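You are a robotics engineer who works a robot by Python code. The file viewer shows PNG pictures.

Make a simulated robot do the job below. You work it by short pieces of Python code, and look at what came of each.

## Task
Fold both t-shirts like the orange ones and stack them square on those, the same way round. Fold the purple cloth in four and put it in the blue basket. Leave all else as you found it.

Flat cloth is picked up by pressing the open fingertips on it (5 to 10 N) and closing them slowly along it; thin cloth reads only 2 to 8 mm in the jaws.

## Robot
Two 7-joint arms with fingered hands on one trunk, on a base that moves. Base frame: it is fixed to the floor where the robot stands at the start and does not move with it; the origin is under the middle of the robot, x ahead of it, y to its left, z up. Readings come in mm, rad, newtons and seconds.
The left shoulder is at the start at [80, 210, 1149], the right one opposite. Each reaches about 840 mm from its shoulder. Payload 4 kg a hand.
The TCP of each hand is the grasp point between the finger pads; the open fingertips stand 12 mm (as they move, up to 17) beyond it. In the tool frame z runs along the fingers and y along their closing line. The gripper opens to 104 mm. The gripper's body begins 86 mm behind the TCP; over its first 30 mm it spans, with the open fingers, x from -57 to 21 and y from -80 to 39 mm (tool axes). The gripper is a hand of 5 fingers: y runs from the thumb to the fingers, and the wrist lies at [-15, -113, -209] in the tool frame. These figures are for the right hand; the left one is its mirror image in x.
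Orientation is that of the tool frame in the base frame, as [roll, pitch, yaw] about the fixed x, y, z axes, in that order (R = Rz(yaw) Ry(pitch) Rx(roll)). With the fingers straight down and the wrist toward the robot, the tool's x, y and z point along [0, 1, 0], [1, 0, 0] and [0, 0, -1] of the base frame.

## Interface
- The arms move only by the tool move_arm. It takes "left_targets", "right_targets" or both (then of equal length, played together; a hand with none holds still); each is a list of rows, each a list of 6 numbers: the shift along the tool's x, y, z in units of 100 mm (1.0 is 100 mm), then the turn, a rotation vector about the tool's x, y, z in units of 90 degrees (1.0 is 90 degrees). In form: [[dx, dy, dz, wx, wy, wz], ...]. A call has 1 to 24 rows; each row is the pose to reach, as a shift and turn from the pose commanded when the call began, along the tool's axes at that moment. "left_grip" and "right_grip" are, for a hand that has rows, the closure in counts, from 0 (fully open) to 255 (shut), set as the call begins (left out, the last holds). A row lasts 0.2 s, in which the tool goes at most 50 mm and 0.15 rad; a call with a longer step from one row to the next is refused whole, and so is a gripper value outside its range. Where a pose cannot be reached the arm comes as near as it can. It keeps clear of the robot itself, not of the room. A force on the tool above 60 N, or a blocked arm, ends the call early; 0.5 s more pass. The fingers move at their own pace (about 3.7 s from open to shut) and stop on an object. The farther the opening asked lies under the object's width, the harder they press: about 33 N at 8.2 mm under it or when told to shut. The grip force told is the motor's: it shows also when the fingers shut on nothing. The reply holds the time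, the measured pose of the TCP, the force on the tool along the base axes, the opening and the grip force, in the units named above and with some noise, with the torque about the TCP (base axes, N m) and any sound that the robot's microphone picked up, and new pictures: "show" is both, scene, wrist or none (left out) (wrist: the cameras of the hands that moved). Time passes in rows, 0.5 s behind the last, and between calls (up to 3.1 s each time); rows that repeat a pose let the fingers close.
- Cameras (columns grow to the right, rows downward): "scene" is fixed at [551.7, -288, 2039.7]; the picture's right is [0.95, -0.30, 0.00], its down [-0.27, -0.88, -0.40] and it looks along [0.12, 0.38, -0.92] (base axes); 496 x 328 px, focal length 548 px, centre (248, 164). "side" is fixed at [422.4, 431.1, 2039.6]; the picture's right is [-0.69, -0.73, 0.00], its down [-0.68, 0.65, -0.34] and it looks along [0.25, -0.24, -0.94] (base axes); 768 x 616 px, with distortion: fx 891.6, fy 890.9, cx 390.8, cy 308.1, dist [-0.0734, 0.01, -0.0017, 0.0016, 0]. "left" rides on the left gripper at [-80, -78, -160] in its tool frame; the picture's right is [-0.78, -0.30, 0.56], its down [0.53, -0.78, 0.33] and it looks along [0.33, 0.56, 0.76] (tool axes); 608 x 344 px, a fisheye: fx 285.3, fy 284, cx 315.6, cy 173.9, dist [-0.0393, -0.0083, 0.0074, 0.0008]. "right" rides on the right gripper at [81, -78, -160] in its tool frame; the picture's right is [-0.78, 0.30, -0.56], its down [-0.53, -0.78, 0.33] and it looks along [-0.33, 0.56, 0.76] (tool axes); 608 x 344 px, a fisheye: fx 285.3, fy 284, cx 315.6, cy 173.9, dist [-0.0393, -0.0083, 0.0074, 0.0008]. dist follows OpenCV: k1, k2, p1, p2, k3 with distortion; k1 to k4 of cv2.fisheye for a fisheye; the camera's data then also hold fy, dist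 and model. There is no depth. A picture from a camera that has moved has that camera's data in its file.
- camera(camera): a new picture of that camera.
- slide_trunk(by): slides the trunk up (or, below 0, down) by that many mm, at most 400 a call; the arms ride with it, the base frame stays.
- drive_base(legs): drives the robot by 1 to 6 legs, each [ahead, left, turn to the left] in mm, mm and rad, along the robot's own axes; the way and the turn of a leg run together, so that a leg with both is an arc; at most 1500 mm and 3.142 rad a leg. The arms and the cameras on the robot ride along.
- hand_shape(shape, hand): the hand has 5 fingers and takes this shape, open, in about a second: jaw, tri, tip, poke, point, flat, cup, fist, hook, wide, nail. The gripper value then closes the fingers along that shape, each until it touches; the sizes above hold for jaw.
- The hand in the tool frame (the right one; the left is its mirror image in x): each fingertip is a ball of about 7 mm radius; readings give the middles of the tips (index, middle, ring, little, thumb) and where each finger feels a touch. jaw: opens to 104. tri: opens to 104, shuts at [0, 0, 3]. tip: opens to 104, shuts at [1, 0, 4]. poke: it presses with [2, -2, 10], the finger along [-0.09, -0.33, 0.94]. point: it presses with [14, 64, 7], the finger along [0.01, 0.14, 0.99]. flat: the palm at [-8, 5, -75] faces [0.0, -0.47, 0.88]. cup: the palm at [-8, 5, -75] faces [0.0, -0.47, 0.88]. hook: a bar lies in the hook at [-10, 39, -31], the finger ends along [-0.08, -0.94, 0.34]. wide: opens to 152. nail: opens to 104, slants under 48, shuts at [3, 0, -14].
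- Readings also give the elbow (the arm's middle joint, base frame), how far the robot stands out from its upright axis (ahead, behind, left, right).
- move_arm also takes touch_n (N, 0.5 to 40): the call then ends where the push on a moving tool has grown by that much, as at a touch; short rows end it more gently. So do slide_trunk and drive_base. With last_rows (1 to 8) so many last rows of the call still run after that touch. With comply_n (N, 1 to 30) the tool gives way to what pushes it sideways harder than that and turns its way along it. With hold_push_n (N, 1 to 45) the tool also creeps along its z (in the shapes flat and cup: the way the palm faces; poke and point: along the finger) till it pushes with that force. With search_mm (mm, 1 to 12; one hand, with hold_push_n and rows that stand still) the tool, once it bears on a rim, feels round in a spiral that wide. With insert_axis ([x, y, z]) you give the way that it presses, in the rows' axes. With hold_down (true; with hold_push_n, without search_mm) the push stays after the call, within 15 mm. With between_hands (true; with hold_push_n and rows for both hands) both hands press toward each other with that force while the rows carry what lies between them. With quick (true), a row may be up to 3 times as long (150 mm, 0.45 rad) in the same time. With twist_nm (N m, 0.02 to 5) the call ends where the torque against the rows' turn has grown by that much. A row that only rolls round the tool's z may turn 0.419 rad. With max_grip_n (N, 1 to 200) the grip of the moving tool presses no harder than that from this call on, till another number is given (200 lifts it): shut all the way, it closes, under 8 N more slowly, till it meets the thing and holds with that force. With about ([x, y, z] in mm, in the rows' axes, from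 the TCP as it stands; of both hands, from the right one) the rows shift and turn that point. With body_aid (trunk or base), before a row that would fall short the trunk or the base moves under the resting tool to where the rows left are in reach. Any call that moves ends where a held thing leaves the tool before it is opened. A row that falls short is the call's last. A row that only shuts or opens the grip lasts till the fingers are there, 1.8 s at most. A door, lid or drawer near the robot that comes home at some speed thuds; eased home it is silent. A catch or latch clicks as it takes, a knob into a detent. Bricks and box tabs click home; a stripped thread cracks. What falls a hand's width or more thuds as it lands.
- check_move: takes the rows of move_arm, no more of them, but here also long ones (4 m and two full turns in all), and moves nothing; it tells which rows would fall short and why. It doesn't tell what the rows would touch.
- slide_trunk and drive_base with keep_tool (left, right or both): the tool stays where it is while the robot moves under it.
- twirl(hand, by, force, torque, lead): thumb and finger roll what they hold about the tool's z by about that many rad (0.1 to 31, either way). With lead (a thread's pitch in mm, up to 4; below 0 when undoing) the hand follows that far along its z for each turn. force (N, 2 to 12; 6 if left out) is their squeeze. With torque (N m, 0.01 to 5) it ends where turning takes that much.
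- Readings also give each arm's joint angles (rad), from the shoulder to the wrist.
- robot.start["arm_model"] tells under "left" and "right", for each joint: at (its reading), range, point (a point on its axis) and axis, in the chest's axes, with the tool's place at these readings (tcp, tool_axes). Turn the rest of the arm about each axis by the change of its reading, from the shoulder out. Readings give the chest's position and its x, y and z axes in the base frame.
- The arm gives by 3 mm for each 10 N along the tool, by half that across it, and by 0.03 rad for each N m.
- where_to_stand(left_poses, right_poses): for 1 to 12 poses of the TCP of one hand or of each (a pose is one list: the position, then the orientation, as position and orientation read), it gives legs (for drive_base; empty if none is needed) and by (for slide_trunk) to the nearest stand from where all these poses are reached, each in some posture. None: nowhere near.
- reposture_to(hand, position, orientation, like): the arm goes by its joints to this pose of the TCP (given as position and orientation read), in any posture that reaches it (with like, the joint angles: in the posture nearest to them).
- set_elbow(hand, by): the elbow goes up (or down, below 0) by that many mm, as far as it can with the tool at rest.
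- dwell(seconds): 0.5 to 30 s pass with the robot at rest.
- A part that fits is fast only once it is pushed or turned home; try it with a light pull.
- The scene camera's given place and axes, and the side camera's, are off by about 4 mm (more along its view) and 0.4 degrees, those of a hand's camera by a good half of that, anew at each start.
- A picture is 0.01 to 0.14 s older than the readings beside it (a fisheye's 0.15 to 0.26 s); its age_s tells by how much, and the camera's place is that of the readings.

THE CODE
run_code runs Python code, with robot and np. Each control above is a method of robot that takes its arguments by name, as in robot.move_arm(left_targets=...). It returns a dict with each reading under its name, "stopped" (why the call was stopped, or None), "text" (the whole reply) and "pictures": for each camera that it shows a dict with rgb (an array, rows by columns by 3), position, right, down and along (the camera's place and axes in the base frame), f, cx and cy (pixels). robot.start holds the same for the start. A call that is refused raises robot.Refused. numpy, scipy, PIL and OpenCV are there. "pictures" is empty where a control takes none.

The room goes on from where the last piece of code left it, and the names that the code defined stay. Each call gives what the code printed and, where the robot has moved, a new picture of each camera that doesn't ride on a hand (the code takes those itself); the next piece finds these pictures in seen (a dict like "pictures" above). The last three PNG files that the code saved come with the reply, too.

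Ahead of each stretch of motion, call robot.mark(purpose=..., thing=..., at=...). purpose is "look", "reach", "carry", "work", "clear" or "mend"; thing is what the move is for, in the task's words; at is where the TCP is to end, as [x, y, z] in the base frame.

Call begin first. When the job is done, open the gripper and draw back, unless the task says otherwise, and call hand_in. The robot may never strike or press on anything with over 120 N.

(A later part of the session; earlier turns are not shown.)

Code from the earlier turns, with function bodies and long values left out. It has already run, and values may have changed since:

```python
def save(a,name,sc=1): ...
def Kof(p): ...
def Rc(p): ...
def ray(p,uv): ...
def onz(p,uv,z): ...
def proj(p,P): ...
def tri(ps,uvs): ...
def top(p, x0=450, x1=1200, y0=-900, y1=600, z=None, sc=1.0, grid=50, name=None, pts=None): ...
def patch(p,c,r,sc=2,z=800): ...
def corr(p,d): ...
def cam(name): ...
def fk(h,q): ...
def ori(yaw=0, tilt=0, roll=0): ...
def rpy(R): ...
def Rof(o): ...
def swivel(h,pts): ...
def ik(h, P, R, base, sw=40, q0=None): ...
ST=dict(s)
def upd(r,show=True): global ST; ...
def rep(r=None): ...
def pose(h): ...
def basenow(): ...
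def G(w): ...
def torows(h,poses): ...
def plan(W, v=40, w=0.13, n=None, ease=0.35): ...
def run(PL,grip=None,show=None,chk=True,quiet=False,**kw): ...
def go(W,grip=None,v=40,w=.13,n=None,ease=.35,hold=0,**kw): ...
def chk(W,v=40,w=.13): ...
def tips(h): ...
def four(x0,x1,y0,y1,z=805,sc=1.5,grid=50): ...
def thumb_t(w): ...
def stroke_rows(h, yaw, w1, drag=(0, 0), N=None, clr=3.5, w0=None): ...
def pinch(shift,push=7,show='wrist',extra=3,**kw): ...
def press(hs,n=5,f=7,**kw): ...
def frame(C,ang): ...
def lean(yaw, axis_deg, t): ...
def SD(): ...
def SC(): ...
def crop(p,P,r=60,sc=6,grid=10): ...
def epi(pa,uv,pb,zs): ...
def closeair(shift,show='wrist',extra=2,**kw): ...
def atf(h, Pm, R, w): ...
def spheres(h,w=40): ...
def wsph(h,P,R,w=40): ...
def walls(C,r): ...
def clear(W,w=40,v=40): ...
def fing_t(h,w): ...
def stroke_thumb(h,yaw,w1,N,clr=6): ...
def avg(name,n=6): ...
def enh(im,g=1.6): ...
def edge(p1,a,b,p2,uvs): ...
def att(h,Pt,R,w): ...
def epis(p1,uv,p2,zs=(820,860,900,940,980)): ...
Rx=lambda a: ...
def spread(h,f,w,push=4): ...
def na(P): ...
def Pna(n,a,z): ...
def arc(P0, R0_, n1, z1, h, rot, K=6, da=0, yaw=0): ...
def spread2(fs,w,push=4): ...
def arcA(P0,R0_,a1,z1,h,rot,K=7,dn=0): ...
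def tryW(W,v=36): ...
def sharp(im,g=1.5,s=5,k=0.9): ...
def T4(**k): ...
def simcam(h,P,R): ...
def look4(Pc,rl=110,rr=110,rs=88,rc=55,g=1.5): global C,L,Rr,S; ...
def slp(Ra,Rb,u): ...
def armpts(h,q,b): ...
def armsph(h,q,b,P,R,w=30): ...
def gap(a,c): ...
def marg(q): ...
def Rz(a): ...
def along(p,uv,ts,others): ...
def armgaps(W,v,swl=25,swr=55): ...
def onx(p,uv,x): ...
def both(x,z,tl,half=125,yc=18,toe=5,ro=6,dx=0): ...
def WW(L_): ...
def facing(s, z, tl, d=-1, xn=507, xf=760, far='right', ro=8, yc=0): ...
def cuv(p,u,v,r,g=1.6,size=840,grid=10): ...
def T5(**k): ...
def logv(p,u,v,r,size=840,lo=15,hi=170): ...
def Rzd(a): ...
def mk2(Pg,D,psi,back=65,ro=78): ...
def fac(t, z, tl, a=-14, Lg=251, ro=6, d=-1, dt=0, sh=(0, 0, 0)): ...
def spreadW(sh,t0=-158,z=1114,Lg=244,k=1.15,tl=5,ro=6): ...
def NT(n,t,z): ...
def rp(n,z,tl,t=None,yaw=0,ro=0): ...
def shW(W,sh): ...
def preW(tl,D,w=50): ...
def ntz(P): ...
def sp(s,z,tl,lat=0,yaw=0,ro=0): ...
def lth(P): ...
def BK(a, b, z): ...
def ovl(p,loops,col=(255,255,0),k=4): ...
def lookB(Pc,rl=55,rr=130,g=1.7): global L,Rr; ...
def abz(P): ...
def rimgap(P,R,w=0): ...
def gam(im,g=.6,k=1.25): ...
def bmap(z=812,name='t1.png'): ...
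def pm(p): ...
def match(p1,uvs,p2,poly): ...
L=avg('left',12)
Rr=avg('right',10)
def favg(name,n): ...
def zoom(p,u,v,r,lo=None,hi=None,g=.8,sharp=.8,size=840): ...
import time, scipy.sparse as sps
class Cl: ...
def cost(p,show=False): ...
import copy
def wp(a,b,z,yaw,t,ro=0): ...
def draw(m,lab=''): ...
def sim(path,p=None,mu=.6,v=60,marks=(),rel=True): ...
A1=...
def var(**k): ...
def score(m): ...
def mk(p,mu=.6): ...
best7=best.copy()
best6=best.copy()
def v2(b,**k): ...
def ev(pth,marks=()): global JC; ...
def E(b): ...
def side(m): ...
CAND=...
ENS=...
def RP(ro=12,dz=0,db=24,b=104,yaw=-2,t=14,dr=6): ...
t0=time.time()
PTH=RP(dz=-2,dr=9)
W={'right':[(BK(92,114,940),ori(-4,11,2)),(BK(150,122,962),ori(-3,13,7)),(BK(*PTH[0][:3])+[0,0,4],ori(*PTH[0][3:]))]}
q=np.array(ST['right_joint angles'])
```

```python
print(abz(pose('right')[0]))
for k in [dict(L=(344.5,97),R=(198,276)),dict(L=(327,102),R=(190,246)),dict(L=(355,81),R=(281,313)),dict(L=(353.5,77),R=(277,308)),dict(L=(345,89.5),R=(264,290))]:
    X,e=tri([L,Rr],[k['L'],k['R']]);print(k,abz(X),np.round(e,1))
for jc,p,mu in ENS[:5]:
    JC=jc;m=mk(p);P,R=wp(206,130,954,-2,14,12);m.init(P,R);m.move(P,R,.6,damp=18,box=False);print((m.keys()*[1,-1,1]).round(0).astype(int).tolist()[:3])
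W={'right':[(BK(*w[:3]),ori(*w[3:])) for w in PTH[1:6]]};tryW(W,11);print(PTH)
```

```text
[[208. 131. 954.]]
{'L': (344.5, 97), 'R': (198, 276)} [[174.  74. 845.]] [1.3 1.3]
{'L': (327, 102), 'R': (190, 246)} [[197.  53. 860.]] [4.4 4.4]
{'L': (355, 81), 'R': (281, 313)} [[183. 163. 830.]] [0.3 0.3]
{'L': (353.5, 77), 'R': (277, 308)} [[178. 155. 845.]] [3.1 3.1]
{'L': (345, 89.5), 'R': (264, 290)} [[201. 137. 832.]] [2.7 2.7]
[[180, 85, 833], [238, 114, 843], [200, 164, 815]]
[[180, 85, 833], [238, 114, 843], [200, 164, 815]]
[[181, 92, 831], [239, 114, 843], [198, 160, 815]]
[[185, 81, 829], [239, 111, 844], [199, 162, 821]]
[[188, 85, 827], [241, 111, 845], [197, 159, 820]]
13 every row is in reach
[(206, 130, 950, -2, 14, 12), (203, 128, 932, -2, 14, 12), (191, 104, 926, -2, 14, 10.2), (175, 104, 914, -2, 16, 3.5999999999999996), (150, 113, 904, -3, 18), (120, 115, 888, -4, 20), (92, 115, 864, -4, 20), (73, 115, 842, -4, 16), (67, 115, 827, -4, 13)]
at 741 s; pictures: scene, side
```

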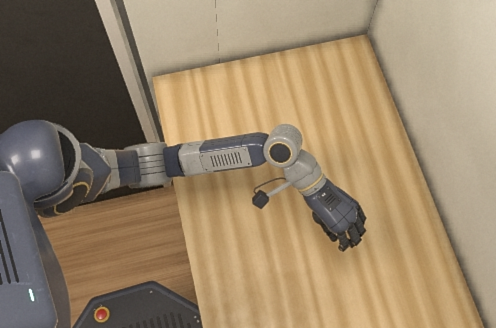

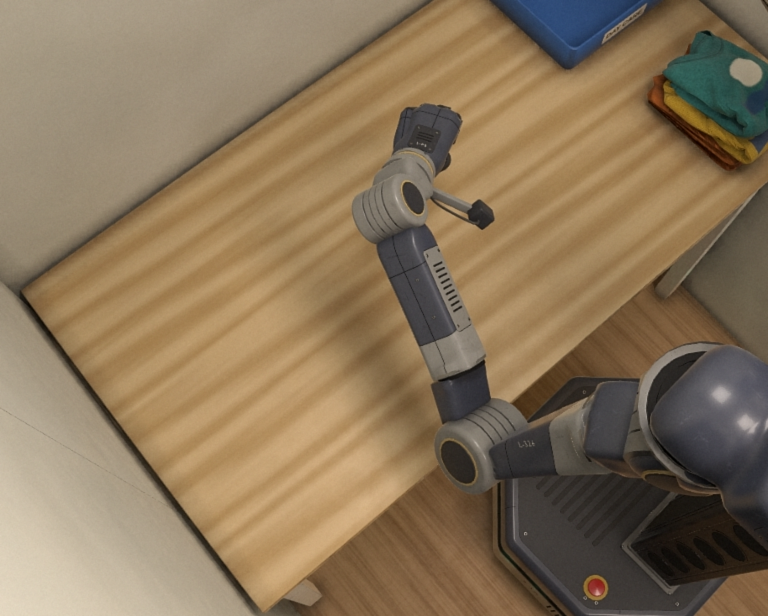

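```python
P2=[(202,128,925,-2,14,11),(190,104,919,-2,14,10),(175,103,908,-2,16,3.6),(150,111,899,-3,18,0),(120,114,883,-4,20,0)]
W={'right':[(BK(*w[:3]),ori(*w[3:])) for w in P2]};tryW(W,11)
robot.mark(purpose='carry',thing='purple cloth',at=BK(67,114,827).round().tolist())
r=go(W,v=11,w=.06,ease=.25)
lookB(BK(140,118,850))
Lf=favg('left',20);Rf=favg('right',12);S=avg('side',5)
save(np.hstack([zoom(Lf,372,80,28),zoom(Rf,290,272,50)]),'t2.png')
```

```text
15 every row is in reach
t 744.8 stopped None base [269.1, -101.2, -0.008] chest [277.3, -101.0, 1238.5]
  l [826.6, -61.7, 958.8] F [-2.1, 1.9, 0.2] w 12.2 g 0.0 el [493.0, 201.0, 988.0] q [0.51, 0.63, -0.75, 1.48, 1.17, -1.17, -0.8]
  r [952.7, -498.2, 882.7] F [-0.6, -1.0, -0.4] w 0.0 g 16.0 el [472.0, -492.0, 1030.0] q [0.9, 0.84, -1.04, 1.05, 0.68, -0.57, 0.02]
   {"right joints allow a turn about the tool's z of": [2.094, -1.222], 'stops so far': 1}
at 745 s; pictures: scene, side, t1.png, t2.png
```

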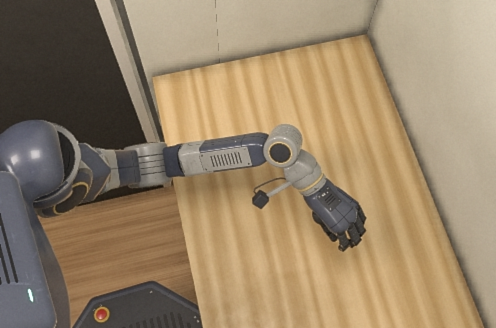

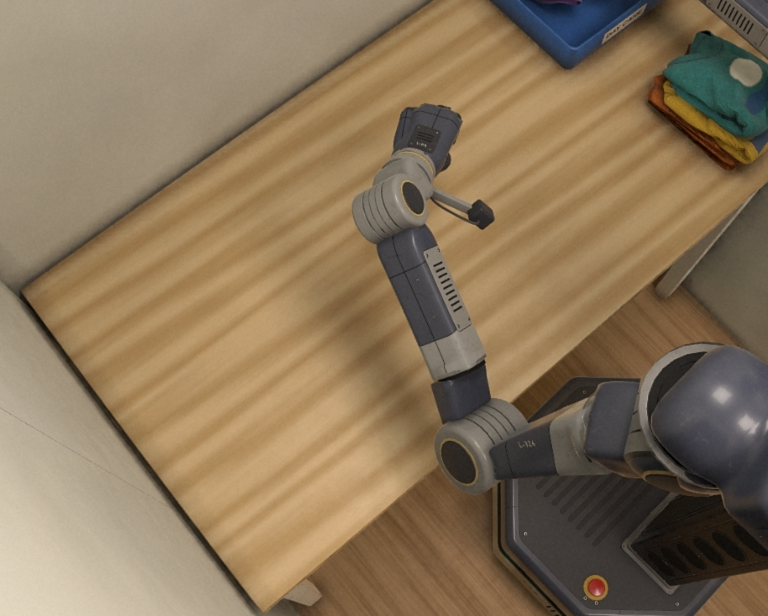

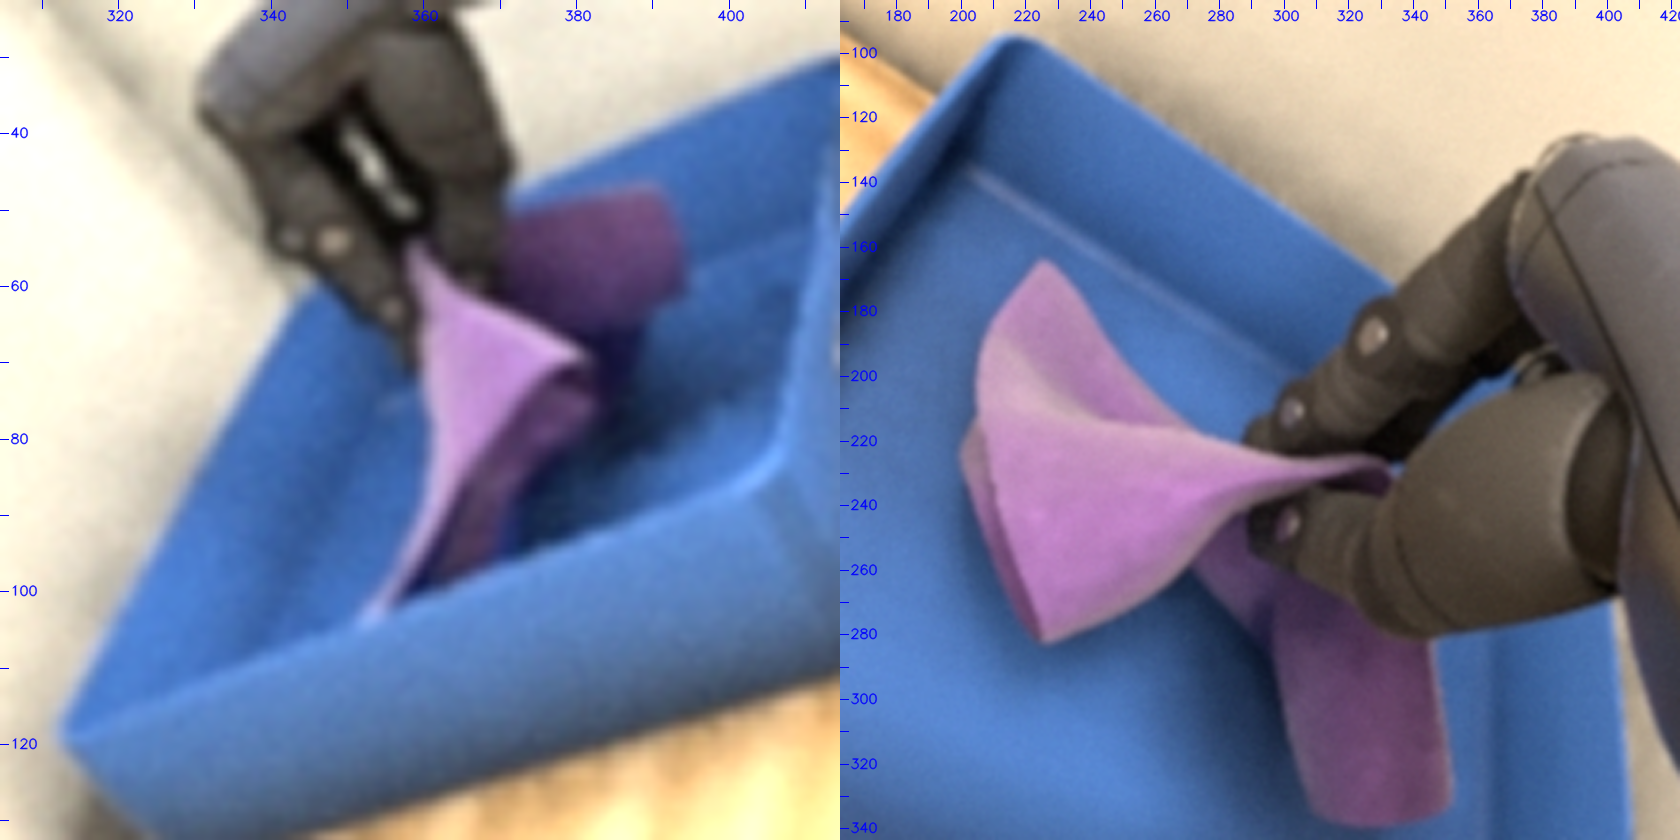

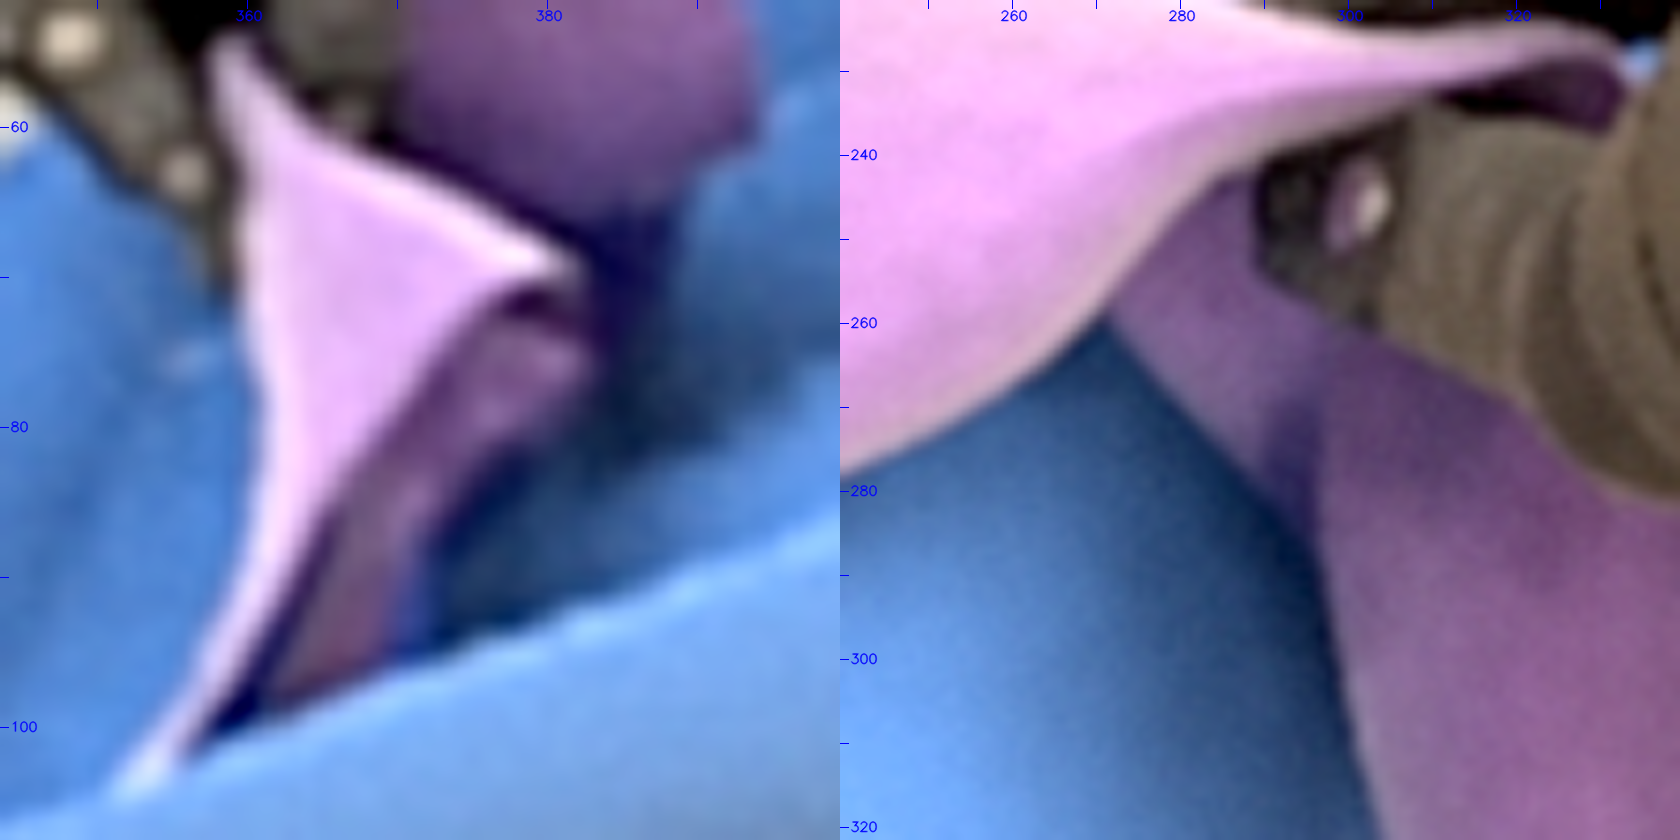

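```python
W={'right':[(BK(96,114,862),ori(-4,21,0)),(BK(80,114,842),ori(-4,19,0)),(BK(74,114,828),ori(-4,17,0))]}
tryW(W,11)
r=go(W,v=11,w=.06,ease=.4)
lookB(BK(105,118,830),rl=50)
S=avg('side',4);bmap(818,'t2.png')
save(cuv({**S,'rgb':gam(S['rgb'],.7,1.3)},585,30,55,1.0),'t3.png')
```

```text
7 every row is in reach
t 746.8 stopped None base [269.1, -101.3, -0.008] chest [276.9, -101.0, 1238.5]
  l [826.4, -61.6, 959.1] F [-2.1, 1.9, 0.3] w 12.2 g 0.0 el [493.0, 201.0, 988.0] q [0.51, 0.63, -0.75, 1.47, 1.17, -1.17, -0.8]
  r [908.1, -497.9, 828.6] F [-1.4, -0.3, 1.3] w 0.0 g 16.0 el [435.0, -479.0, 1003.0] q [1.01, 0.7, -1.08, 1.1, 0.66, -0.55, -0.07]
   {"right joints allow a turn about the tool's z of": [2.269, -1.222], 'stops so far': 1}
at 747 s; pictures: scene, side, t1.png, t2.png, t3.png
```

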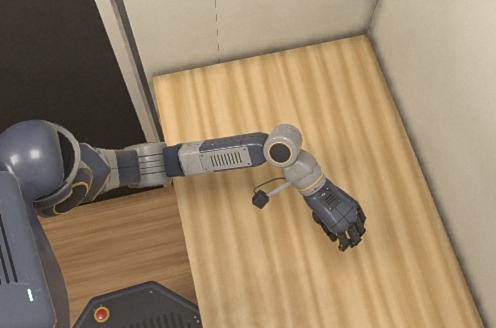

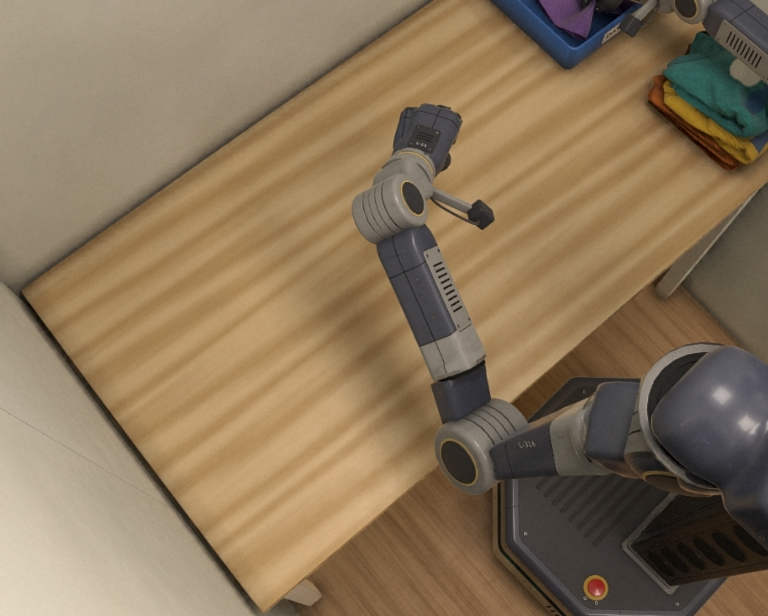

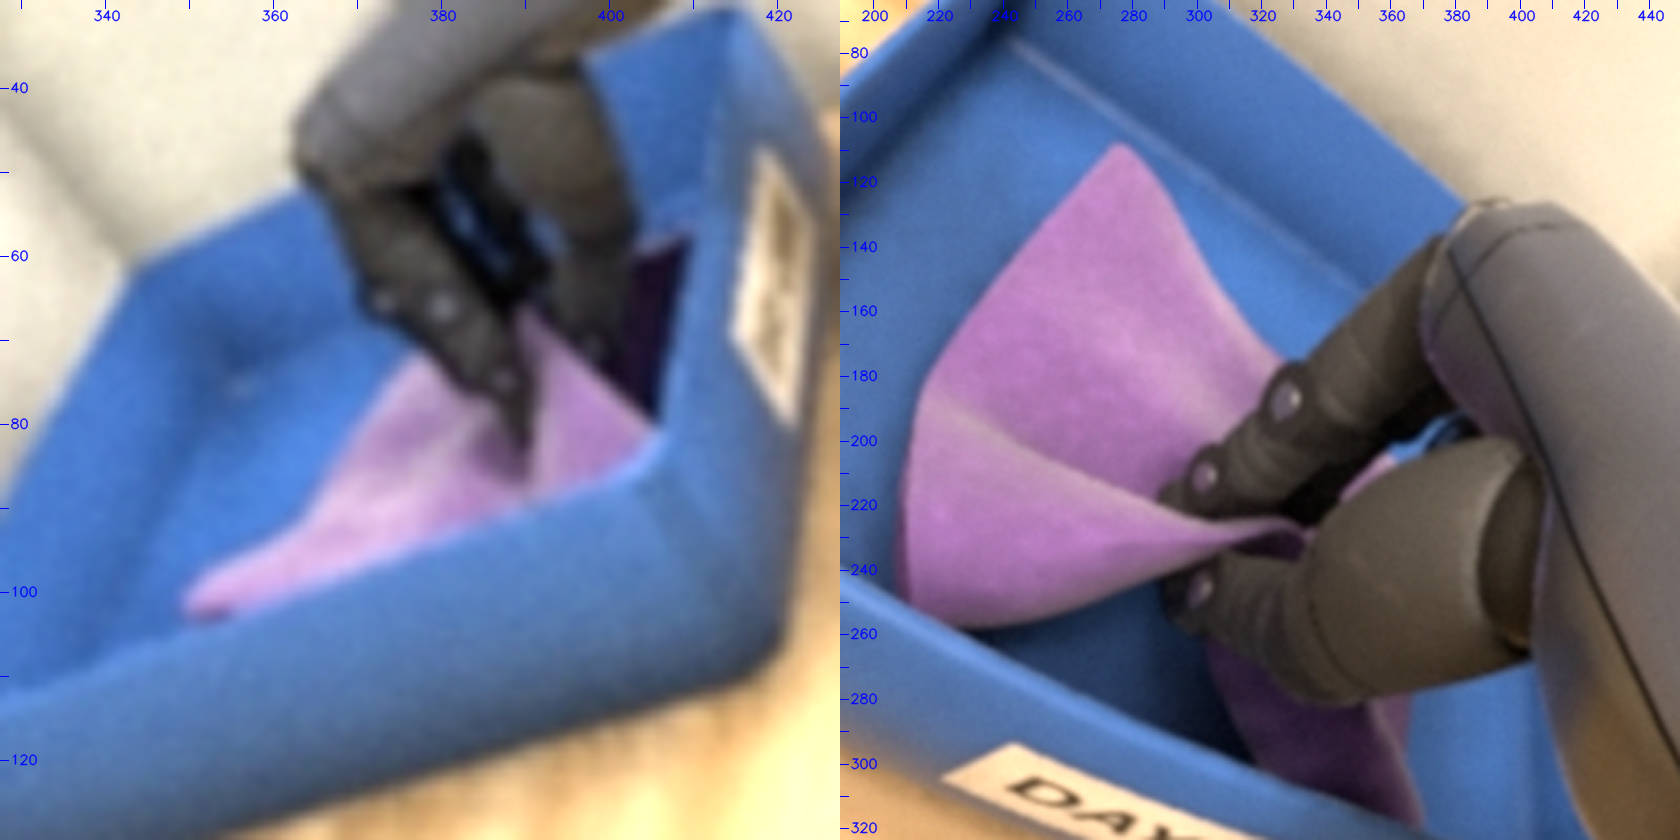

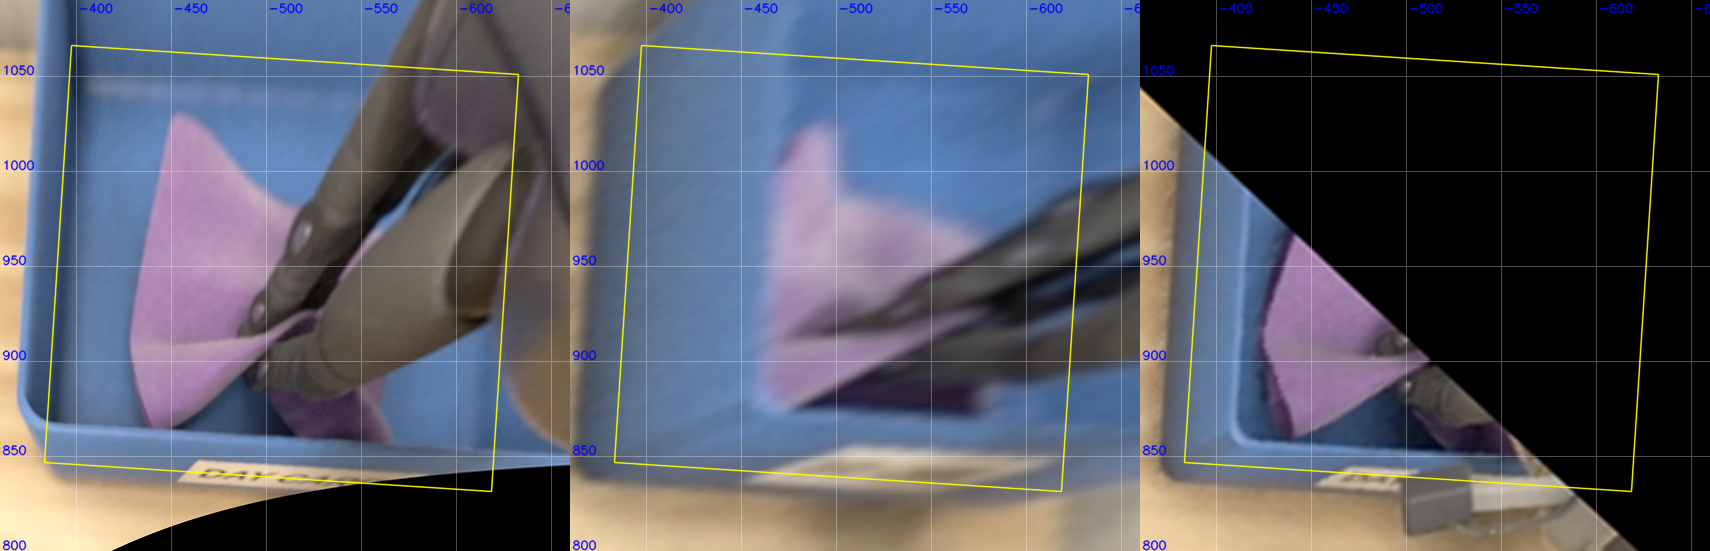

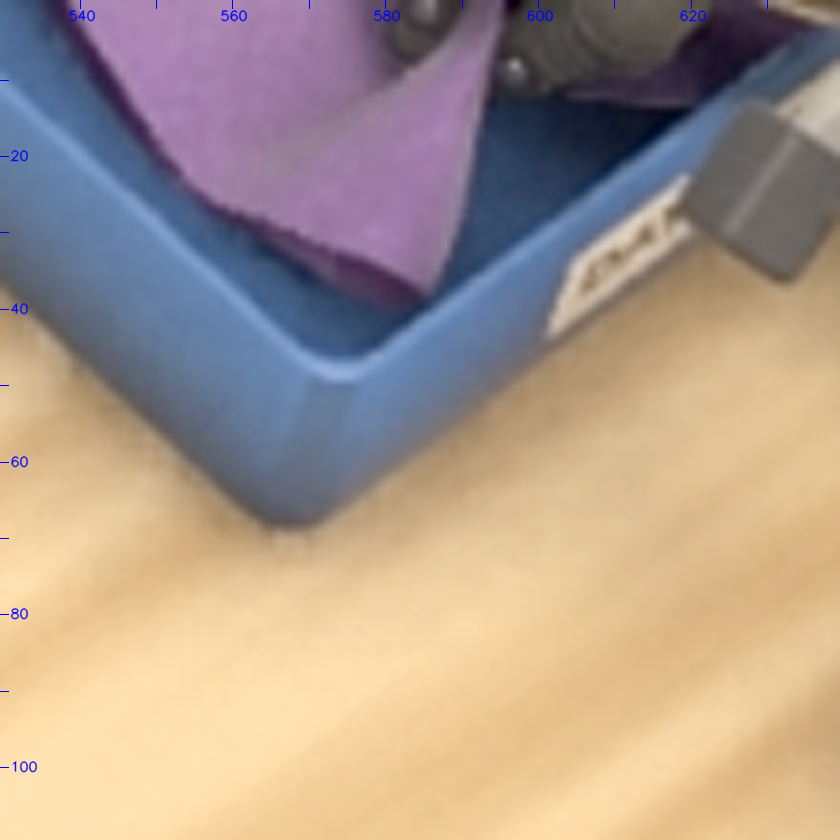

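```python
Lf=favg('left',16);Rf=favg('right',16);Sf=favg('side',12)
save(np.hstack([zoom(Sf,615,20,25,g=.6),zoom(Rf,335,285,50,g=.6)]),'t1.png')
save(np.hstack([zoom(Lf,400,70,20,g=.55),zoom(Rf,360,205,30,g=.7)]),'t2.png')
match(S,[(603,12),(611,13),(620,13.5)],Rr,[(303,262),(308,280),(318,300)])
for z in(806,820,835):print(z,abz(onz(Rr,[(303,263),(317,298),(368,316),(353,282),(366,285),(362,207)],z)).tolist())
```

```text
(603, 12) [303. 262.] [[ 29. 102. 847.]] [0.7 0.7]
(611, 13) [311. 287.] [[ 22. 115. 840.]] [0. 0.]
(620, 13.5) [318. 300.] [[ -4.  95. 878.]] [1.9 1.9]
806 [[58.0, 128.0, 806.0], [35.0, 144.0, 806.0], [36.0, 197.0, 806.0], [62.0, 178.0, 806.0], [65.0, 194.0, 806.0], [153.0, 187.0, 806.0]]
820 [[48.0, 119.0, 820.0], [28.0, 134.0, 820.0], [29.0, 182.0, 820.0], [52.0, 165.0, 820.0], [54.0, 179.0, 820.0], [134.0, 173.0, 820.0]]
835 [[38.0, 110.0, 835.0], [19.0, 123.0, 835.0], [20.0, 166.0, 835.0], [41.0, 151.0, 835.0], [43.0, 163.0, 835.0], [115.0, 158.0, 835.0]]
at 747 s; pictures: t1.png, t2.png
```

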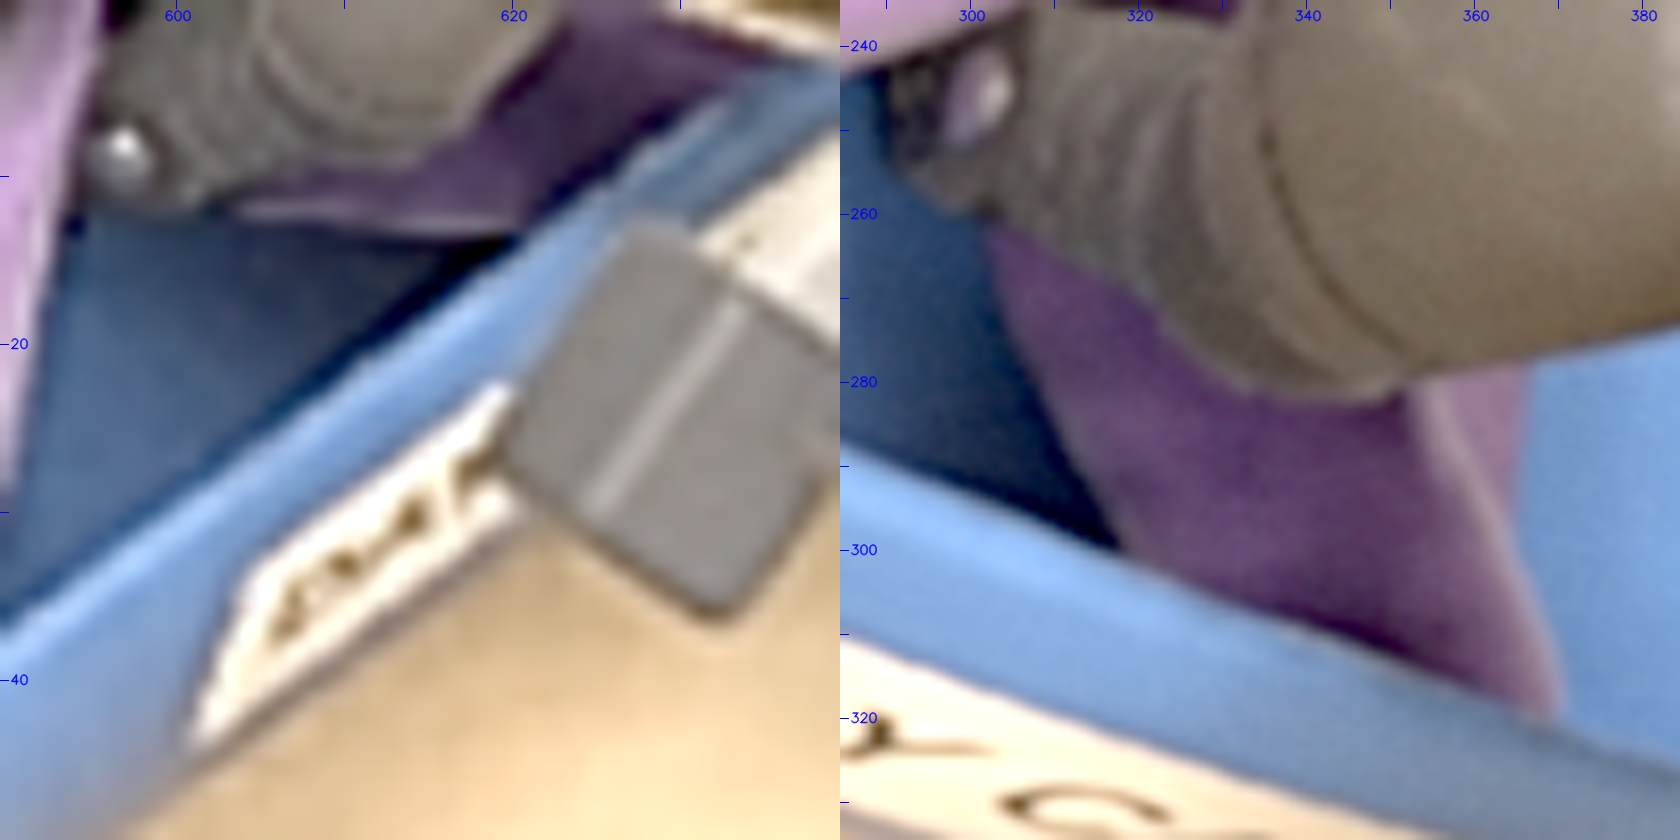

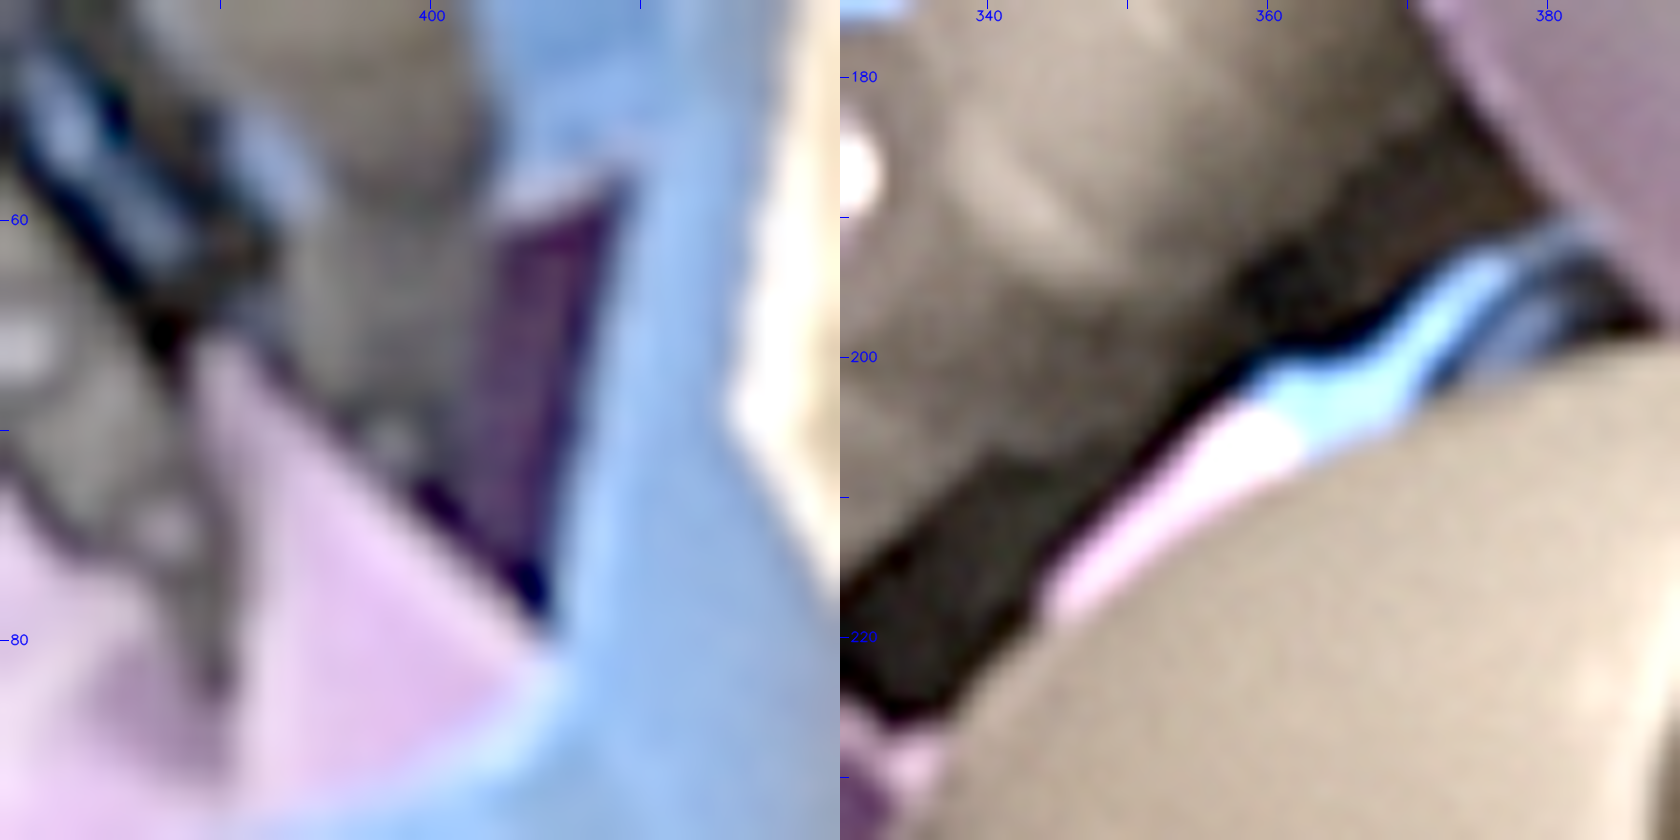

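```python
BASE=[(208,131,954,-2,14,12)]+[(a,b,z+7,y,t,ro) for a,b,z,y,t,ro in P2]+[(96,114,865,-4,21),(80,114,842,-4,19),(74,114,826,-4,17)]
ENS=[(6,best6,.5),(6,best6,1.0),(6,v2(best6,p5=18),1.0),(6,v2(best6,p0=-3,p5=22,p6=.4),.8),(7,v2(best7,p0=-2,p5=25),.7)]
rows=[]
ST0=[]
for jc,p,mu in ENS:
    JC=jc;ST0.append(sim(BASE,p,mu,v=80,marks=(len(BASE)-1,),rel=False)[0])
def cont(m,path,rel=True):
    m=copy.deepcopy(m)
    for w in path:
        P,R=wp(*w);m.move(P,R,max(.2,np.linalg.norm(P-m.P)/50),damp=6)
    o=copy.deepcopy(m);m.fix=None;m.move(m.P,m.R,.7,damp=12);return o,m
rows.append(np.hstack([draw(m) for m in ST0]))
oo=[cont(m,[(92,116,823,4,22),(112,118,823,12,26)]) for m in ST0]
rows.append(np.hstack([draw(o[0]) for o in oo]));rows.append(np.hstack([draw(o[1]) for o in oo]))
save(np.vstack(rows),'t1.png')
for a in(100,112):print(a,[(t,float(rimgap(BK(a,118,825),ori(12,t,0),22))) for t in(20,24,28,32)])
```

```text
100 [(20, 23.0), (24, 17.0), (28, 10.0), (32, 4.0)]
112 [(20, 31.0), (24, 22.0), (28, 14.0), (32, 7.0)]
at 747 s; pictures: t1.png
```

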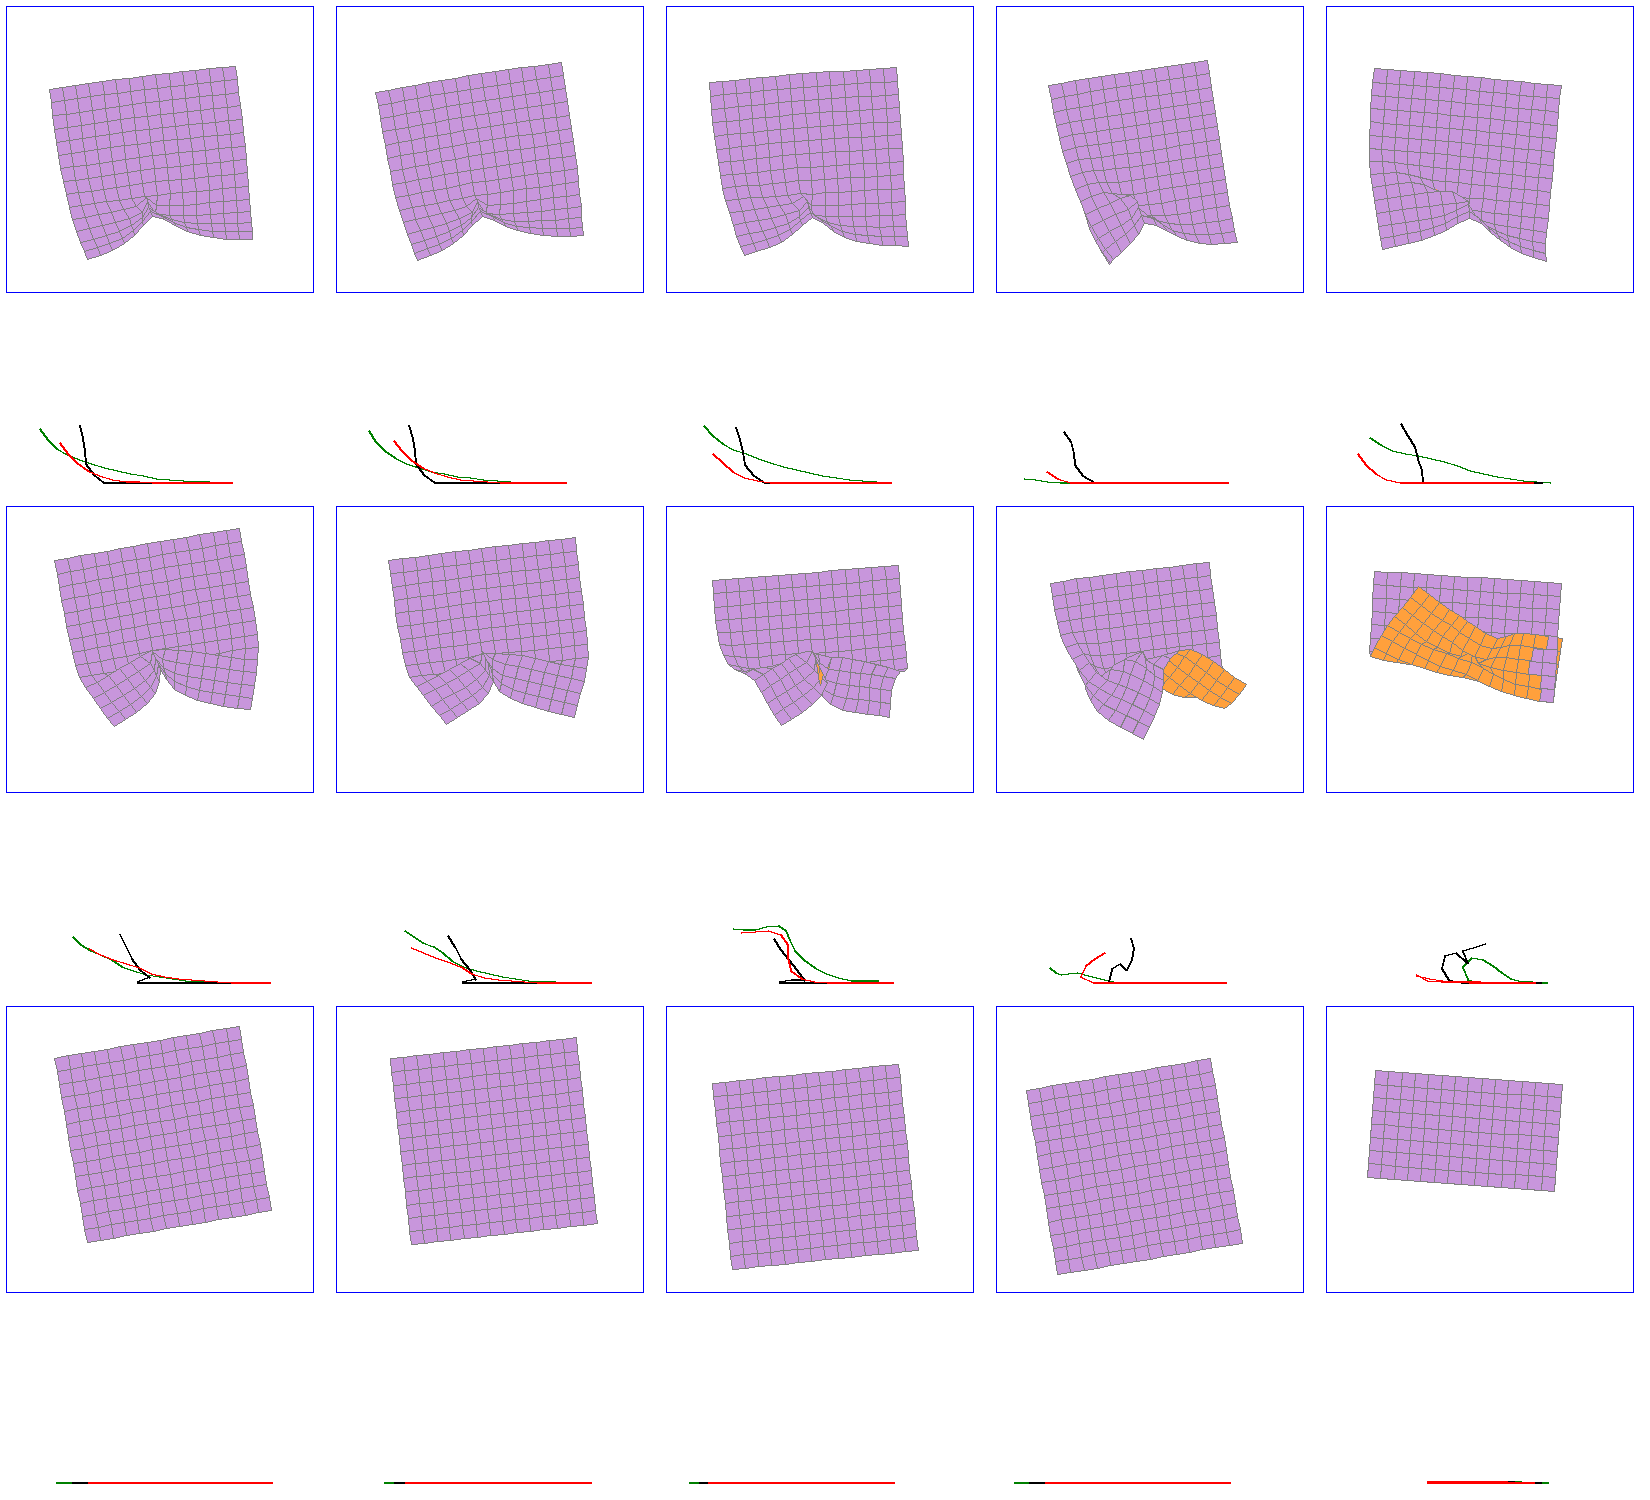

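```python
W={'right':[(BK(73,114,848),ori(-4,16,0)),(BK(69,114,880),ori(-4,15,0)),(BK(78,118,935),ori(-4,12,0)),(BK(110,126,985),ori(-4,8,0))]}
tryW(W,14);print([float(rimgap(P,R,22)) for P,R in [pose('right')]+W['right']],np.round(walls(*wsph('right',*W['right'][-1],22))))
q=np.array(ST['right_joint angles']);sw=swivel('right',fk('right',q)[2]);print(sw,[ik('right',P,R,basenow(),sw+10,q)[2].round().tolist() for P,R in W['right']])
robot.mark(purpose='clear',thing='purple cloth',at=W['right'][-1][0].round().tolist())
PL=plan(W,15,ease=.5);PL={h:[pose(h)]*3+v for h,v in PL.items()};r=run(PL,grip={'right':22})
lookB(BK(95,118,820),rl=50,rr=120)
S=avg('side',4);bmap(820,'t2.png')
```

```text
12 every row is in reach
[-1.0, 13.0, 28.0, 76.0, 136.0] [113. 929.  88.]
40.76061940052345 [[440.0, -508.0, 1030.0], [439.0, -517.0, 1038.0], [462.0, -528.0, 1063.0], [510.0, -526.0, 1104.0]]
t 751.1 stopped None base [269.1, -101.2, -0.008] chest [277.4, -101.2, 1237.9]
  l [826.4, -61.8, 959.0] F [-0.7, 1.9, -0.1] w 12.2 g 0.1 el [493.0, 201.0, 987.0] q [0.51, 0.63, -0.75, 1.48, 1.17, -1.17, -0.8]
  r [943.7, -510.1, 984.9] F [-1.4, 1.3, 1.5] w 23.4 g 0.0 el [509.0, -523.0, 1094.0] q [0.87, 1.11, -0.97, 1.08, 0.83, -1.02, 0.05]
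   {"right joints allow a turn about the tool's z of": [1.92, -1.047], 'stops so far': 1}
at 751 s; pictures: scene, side, t1.png, t2.png
```

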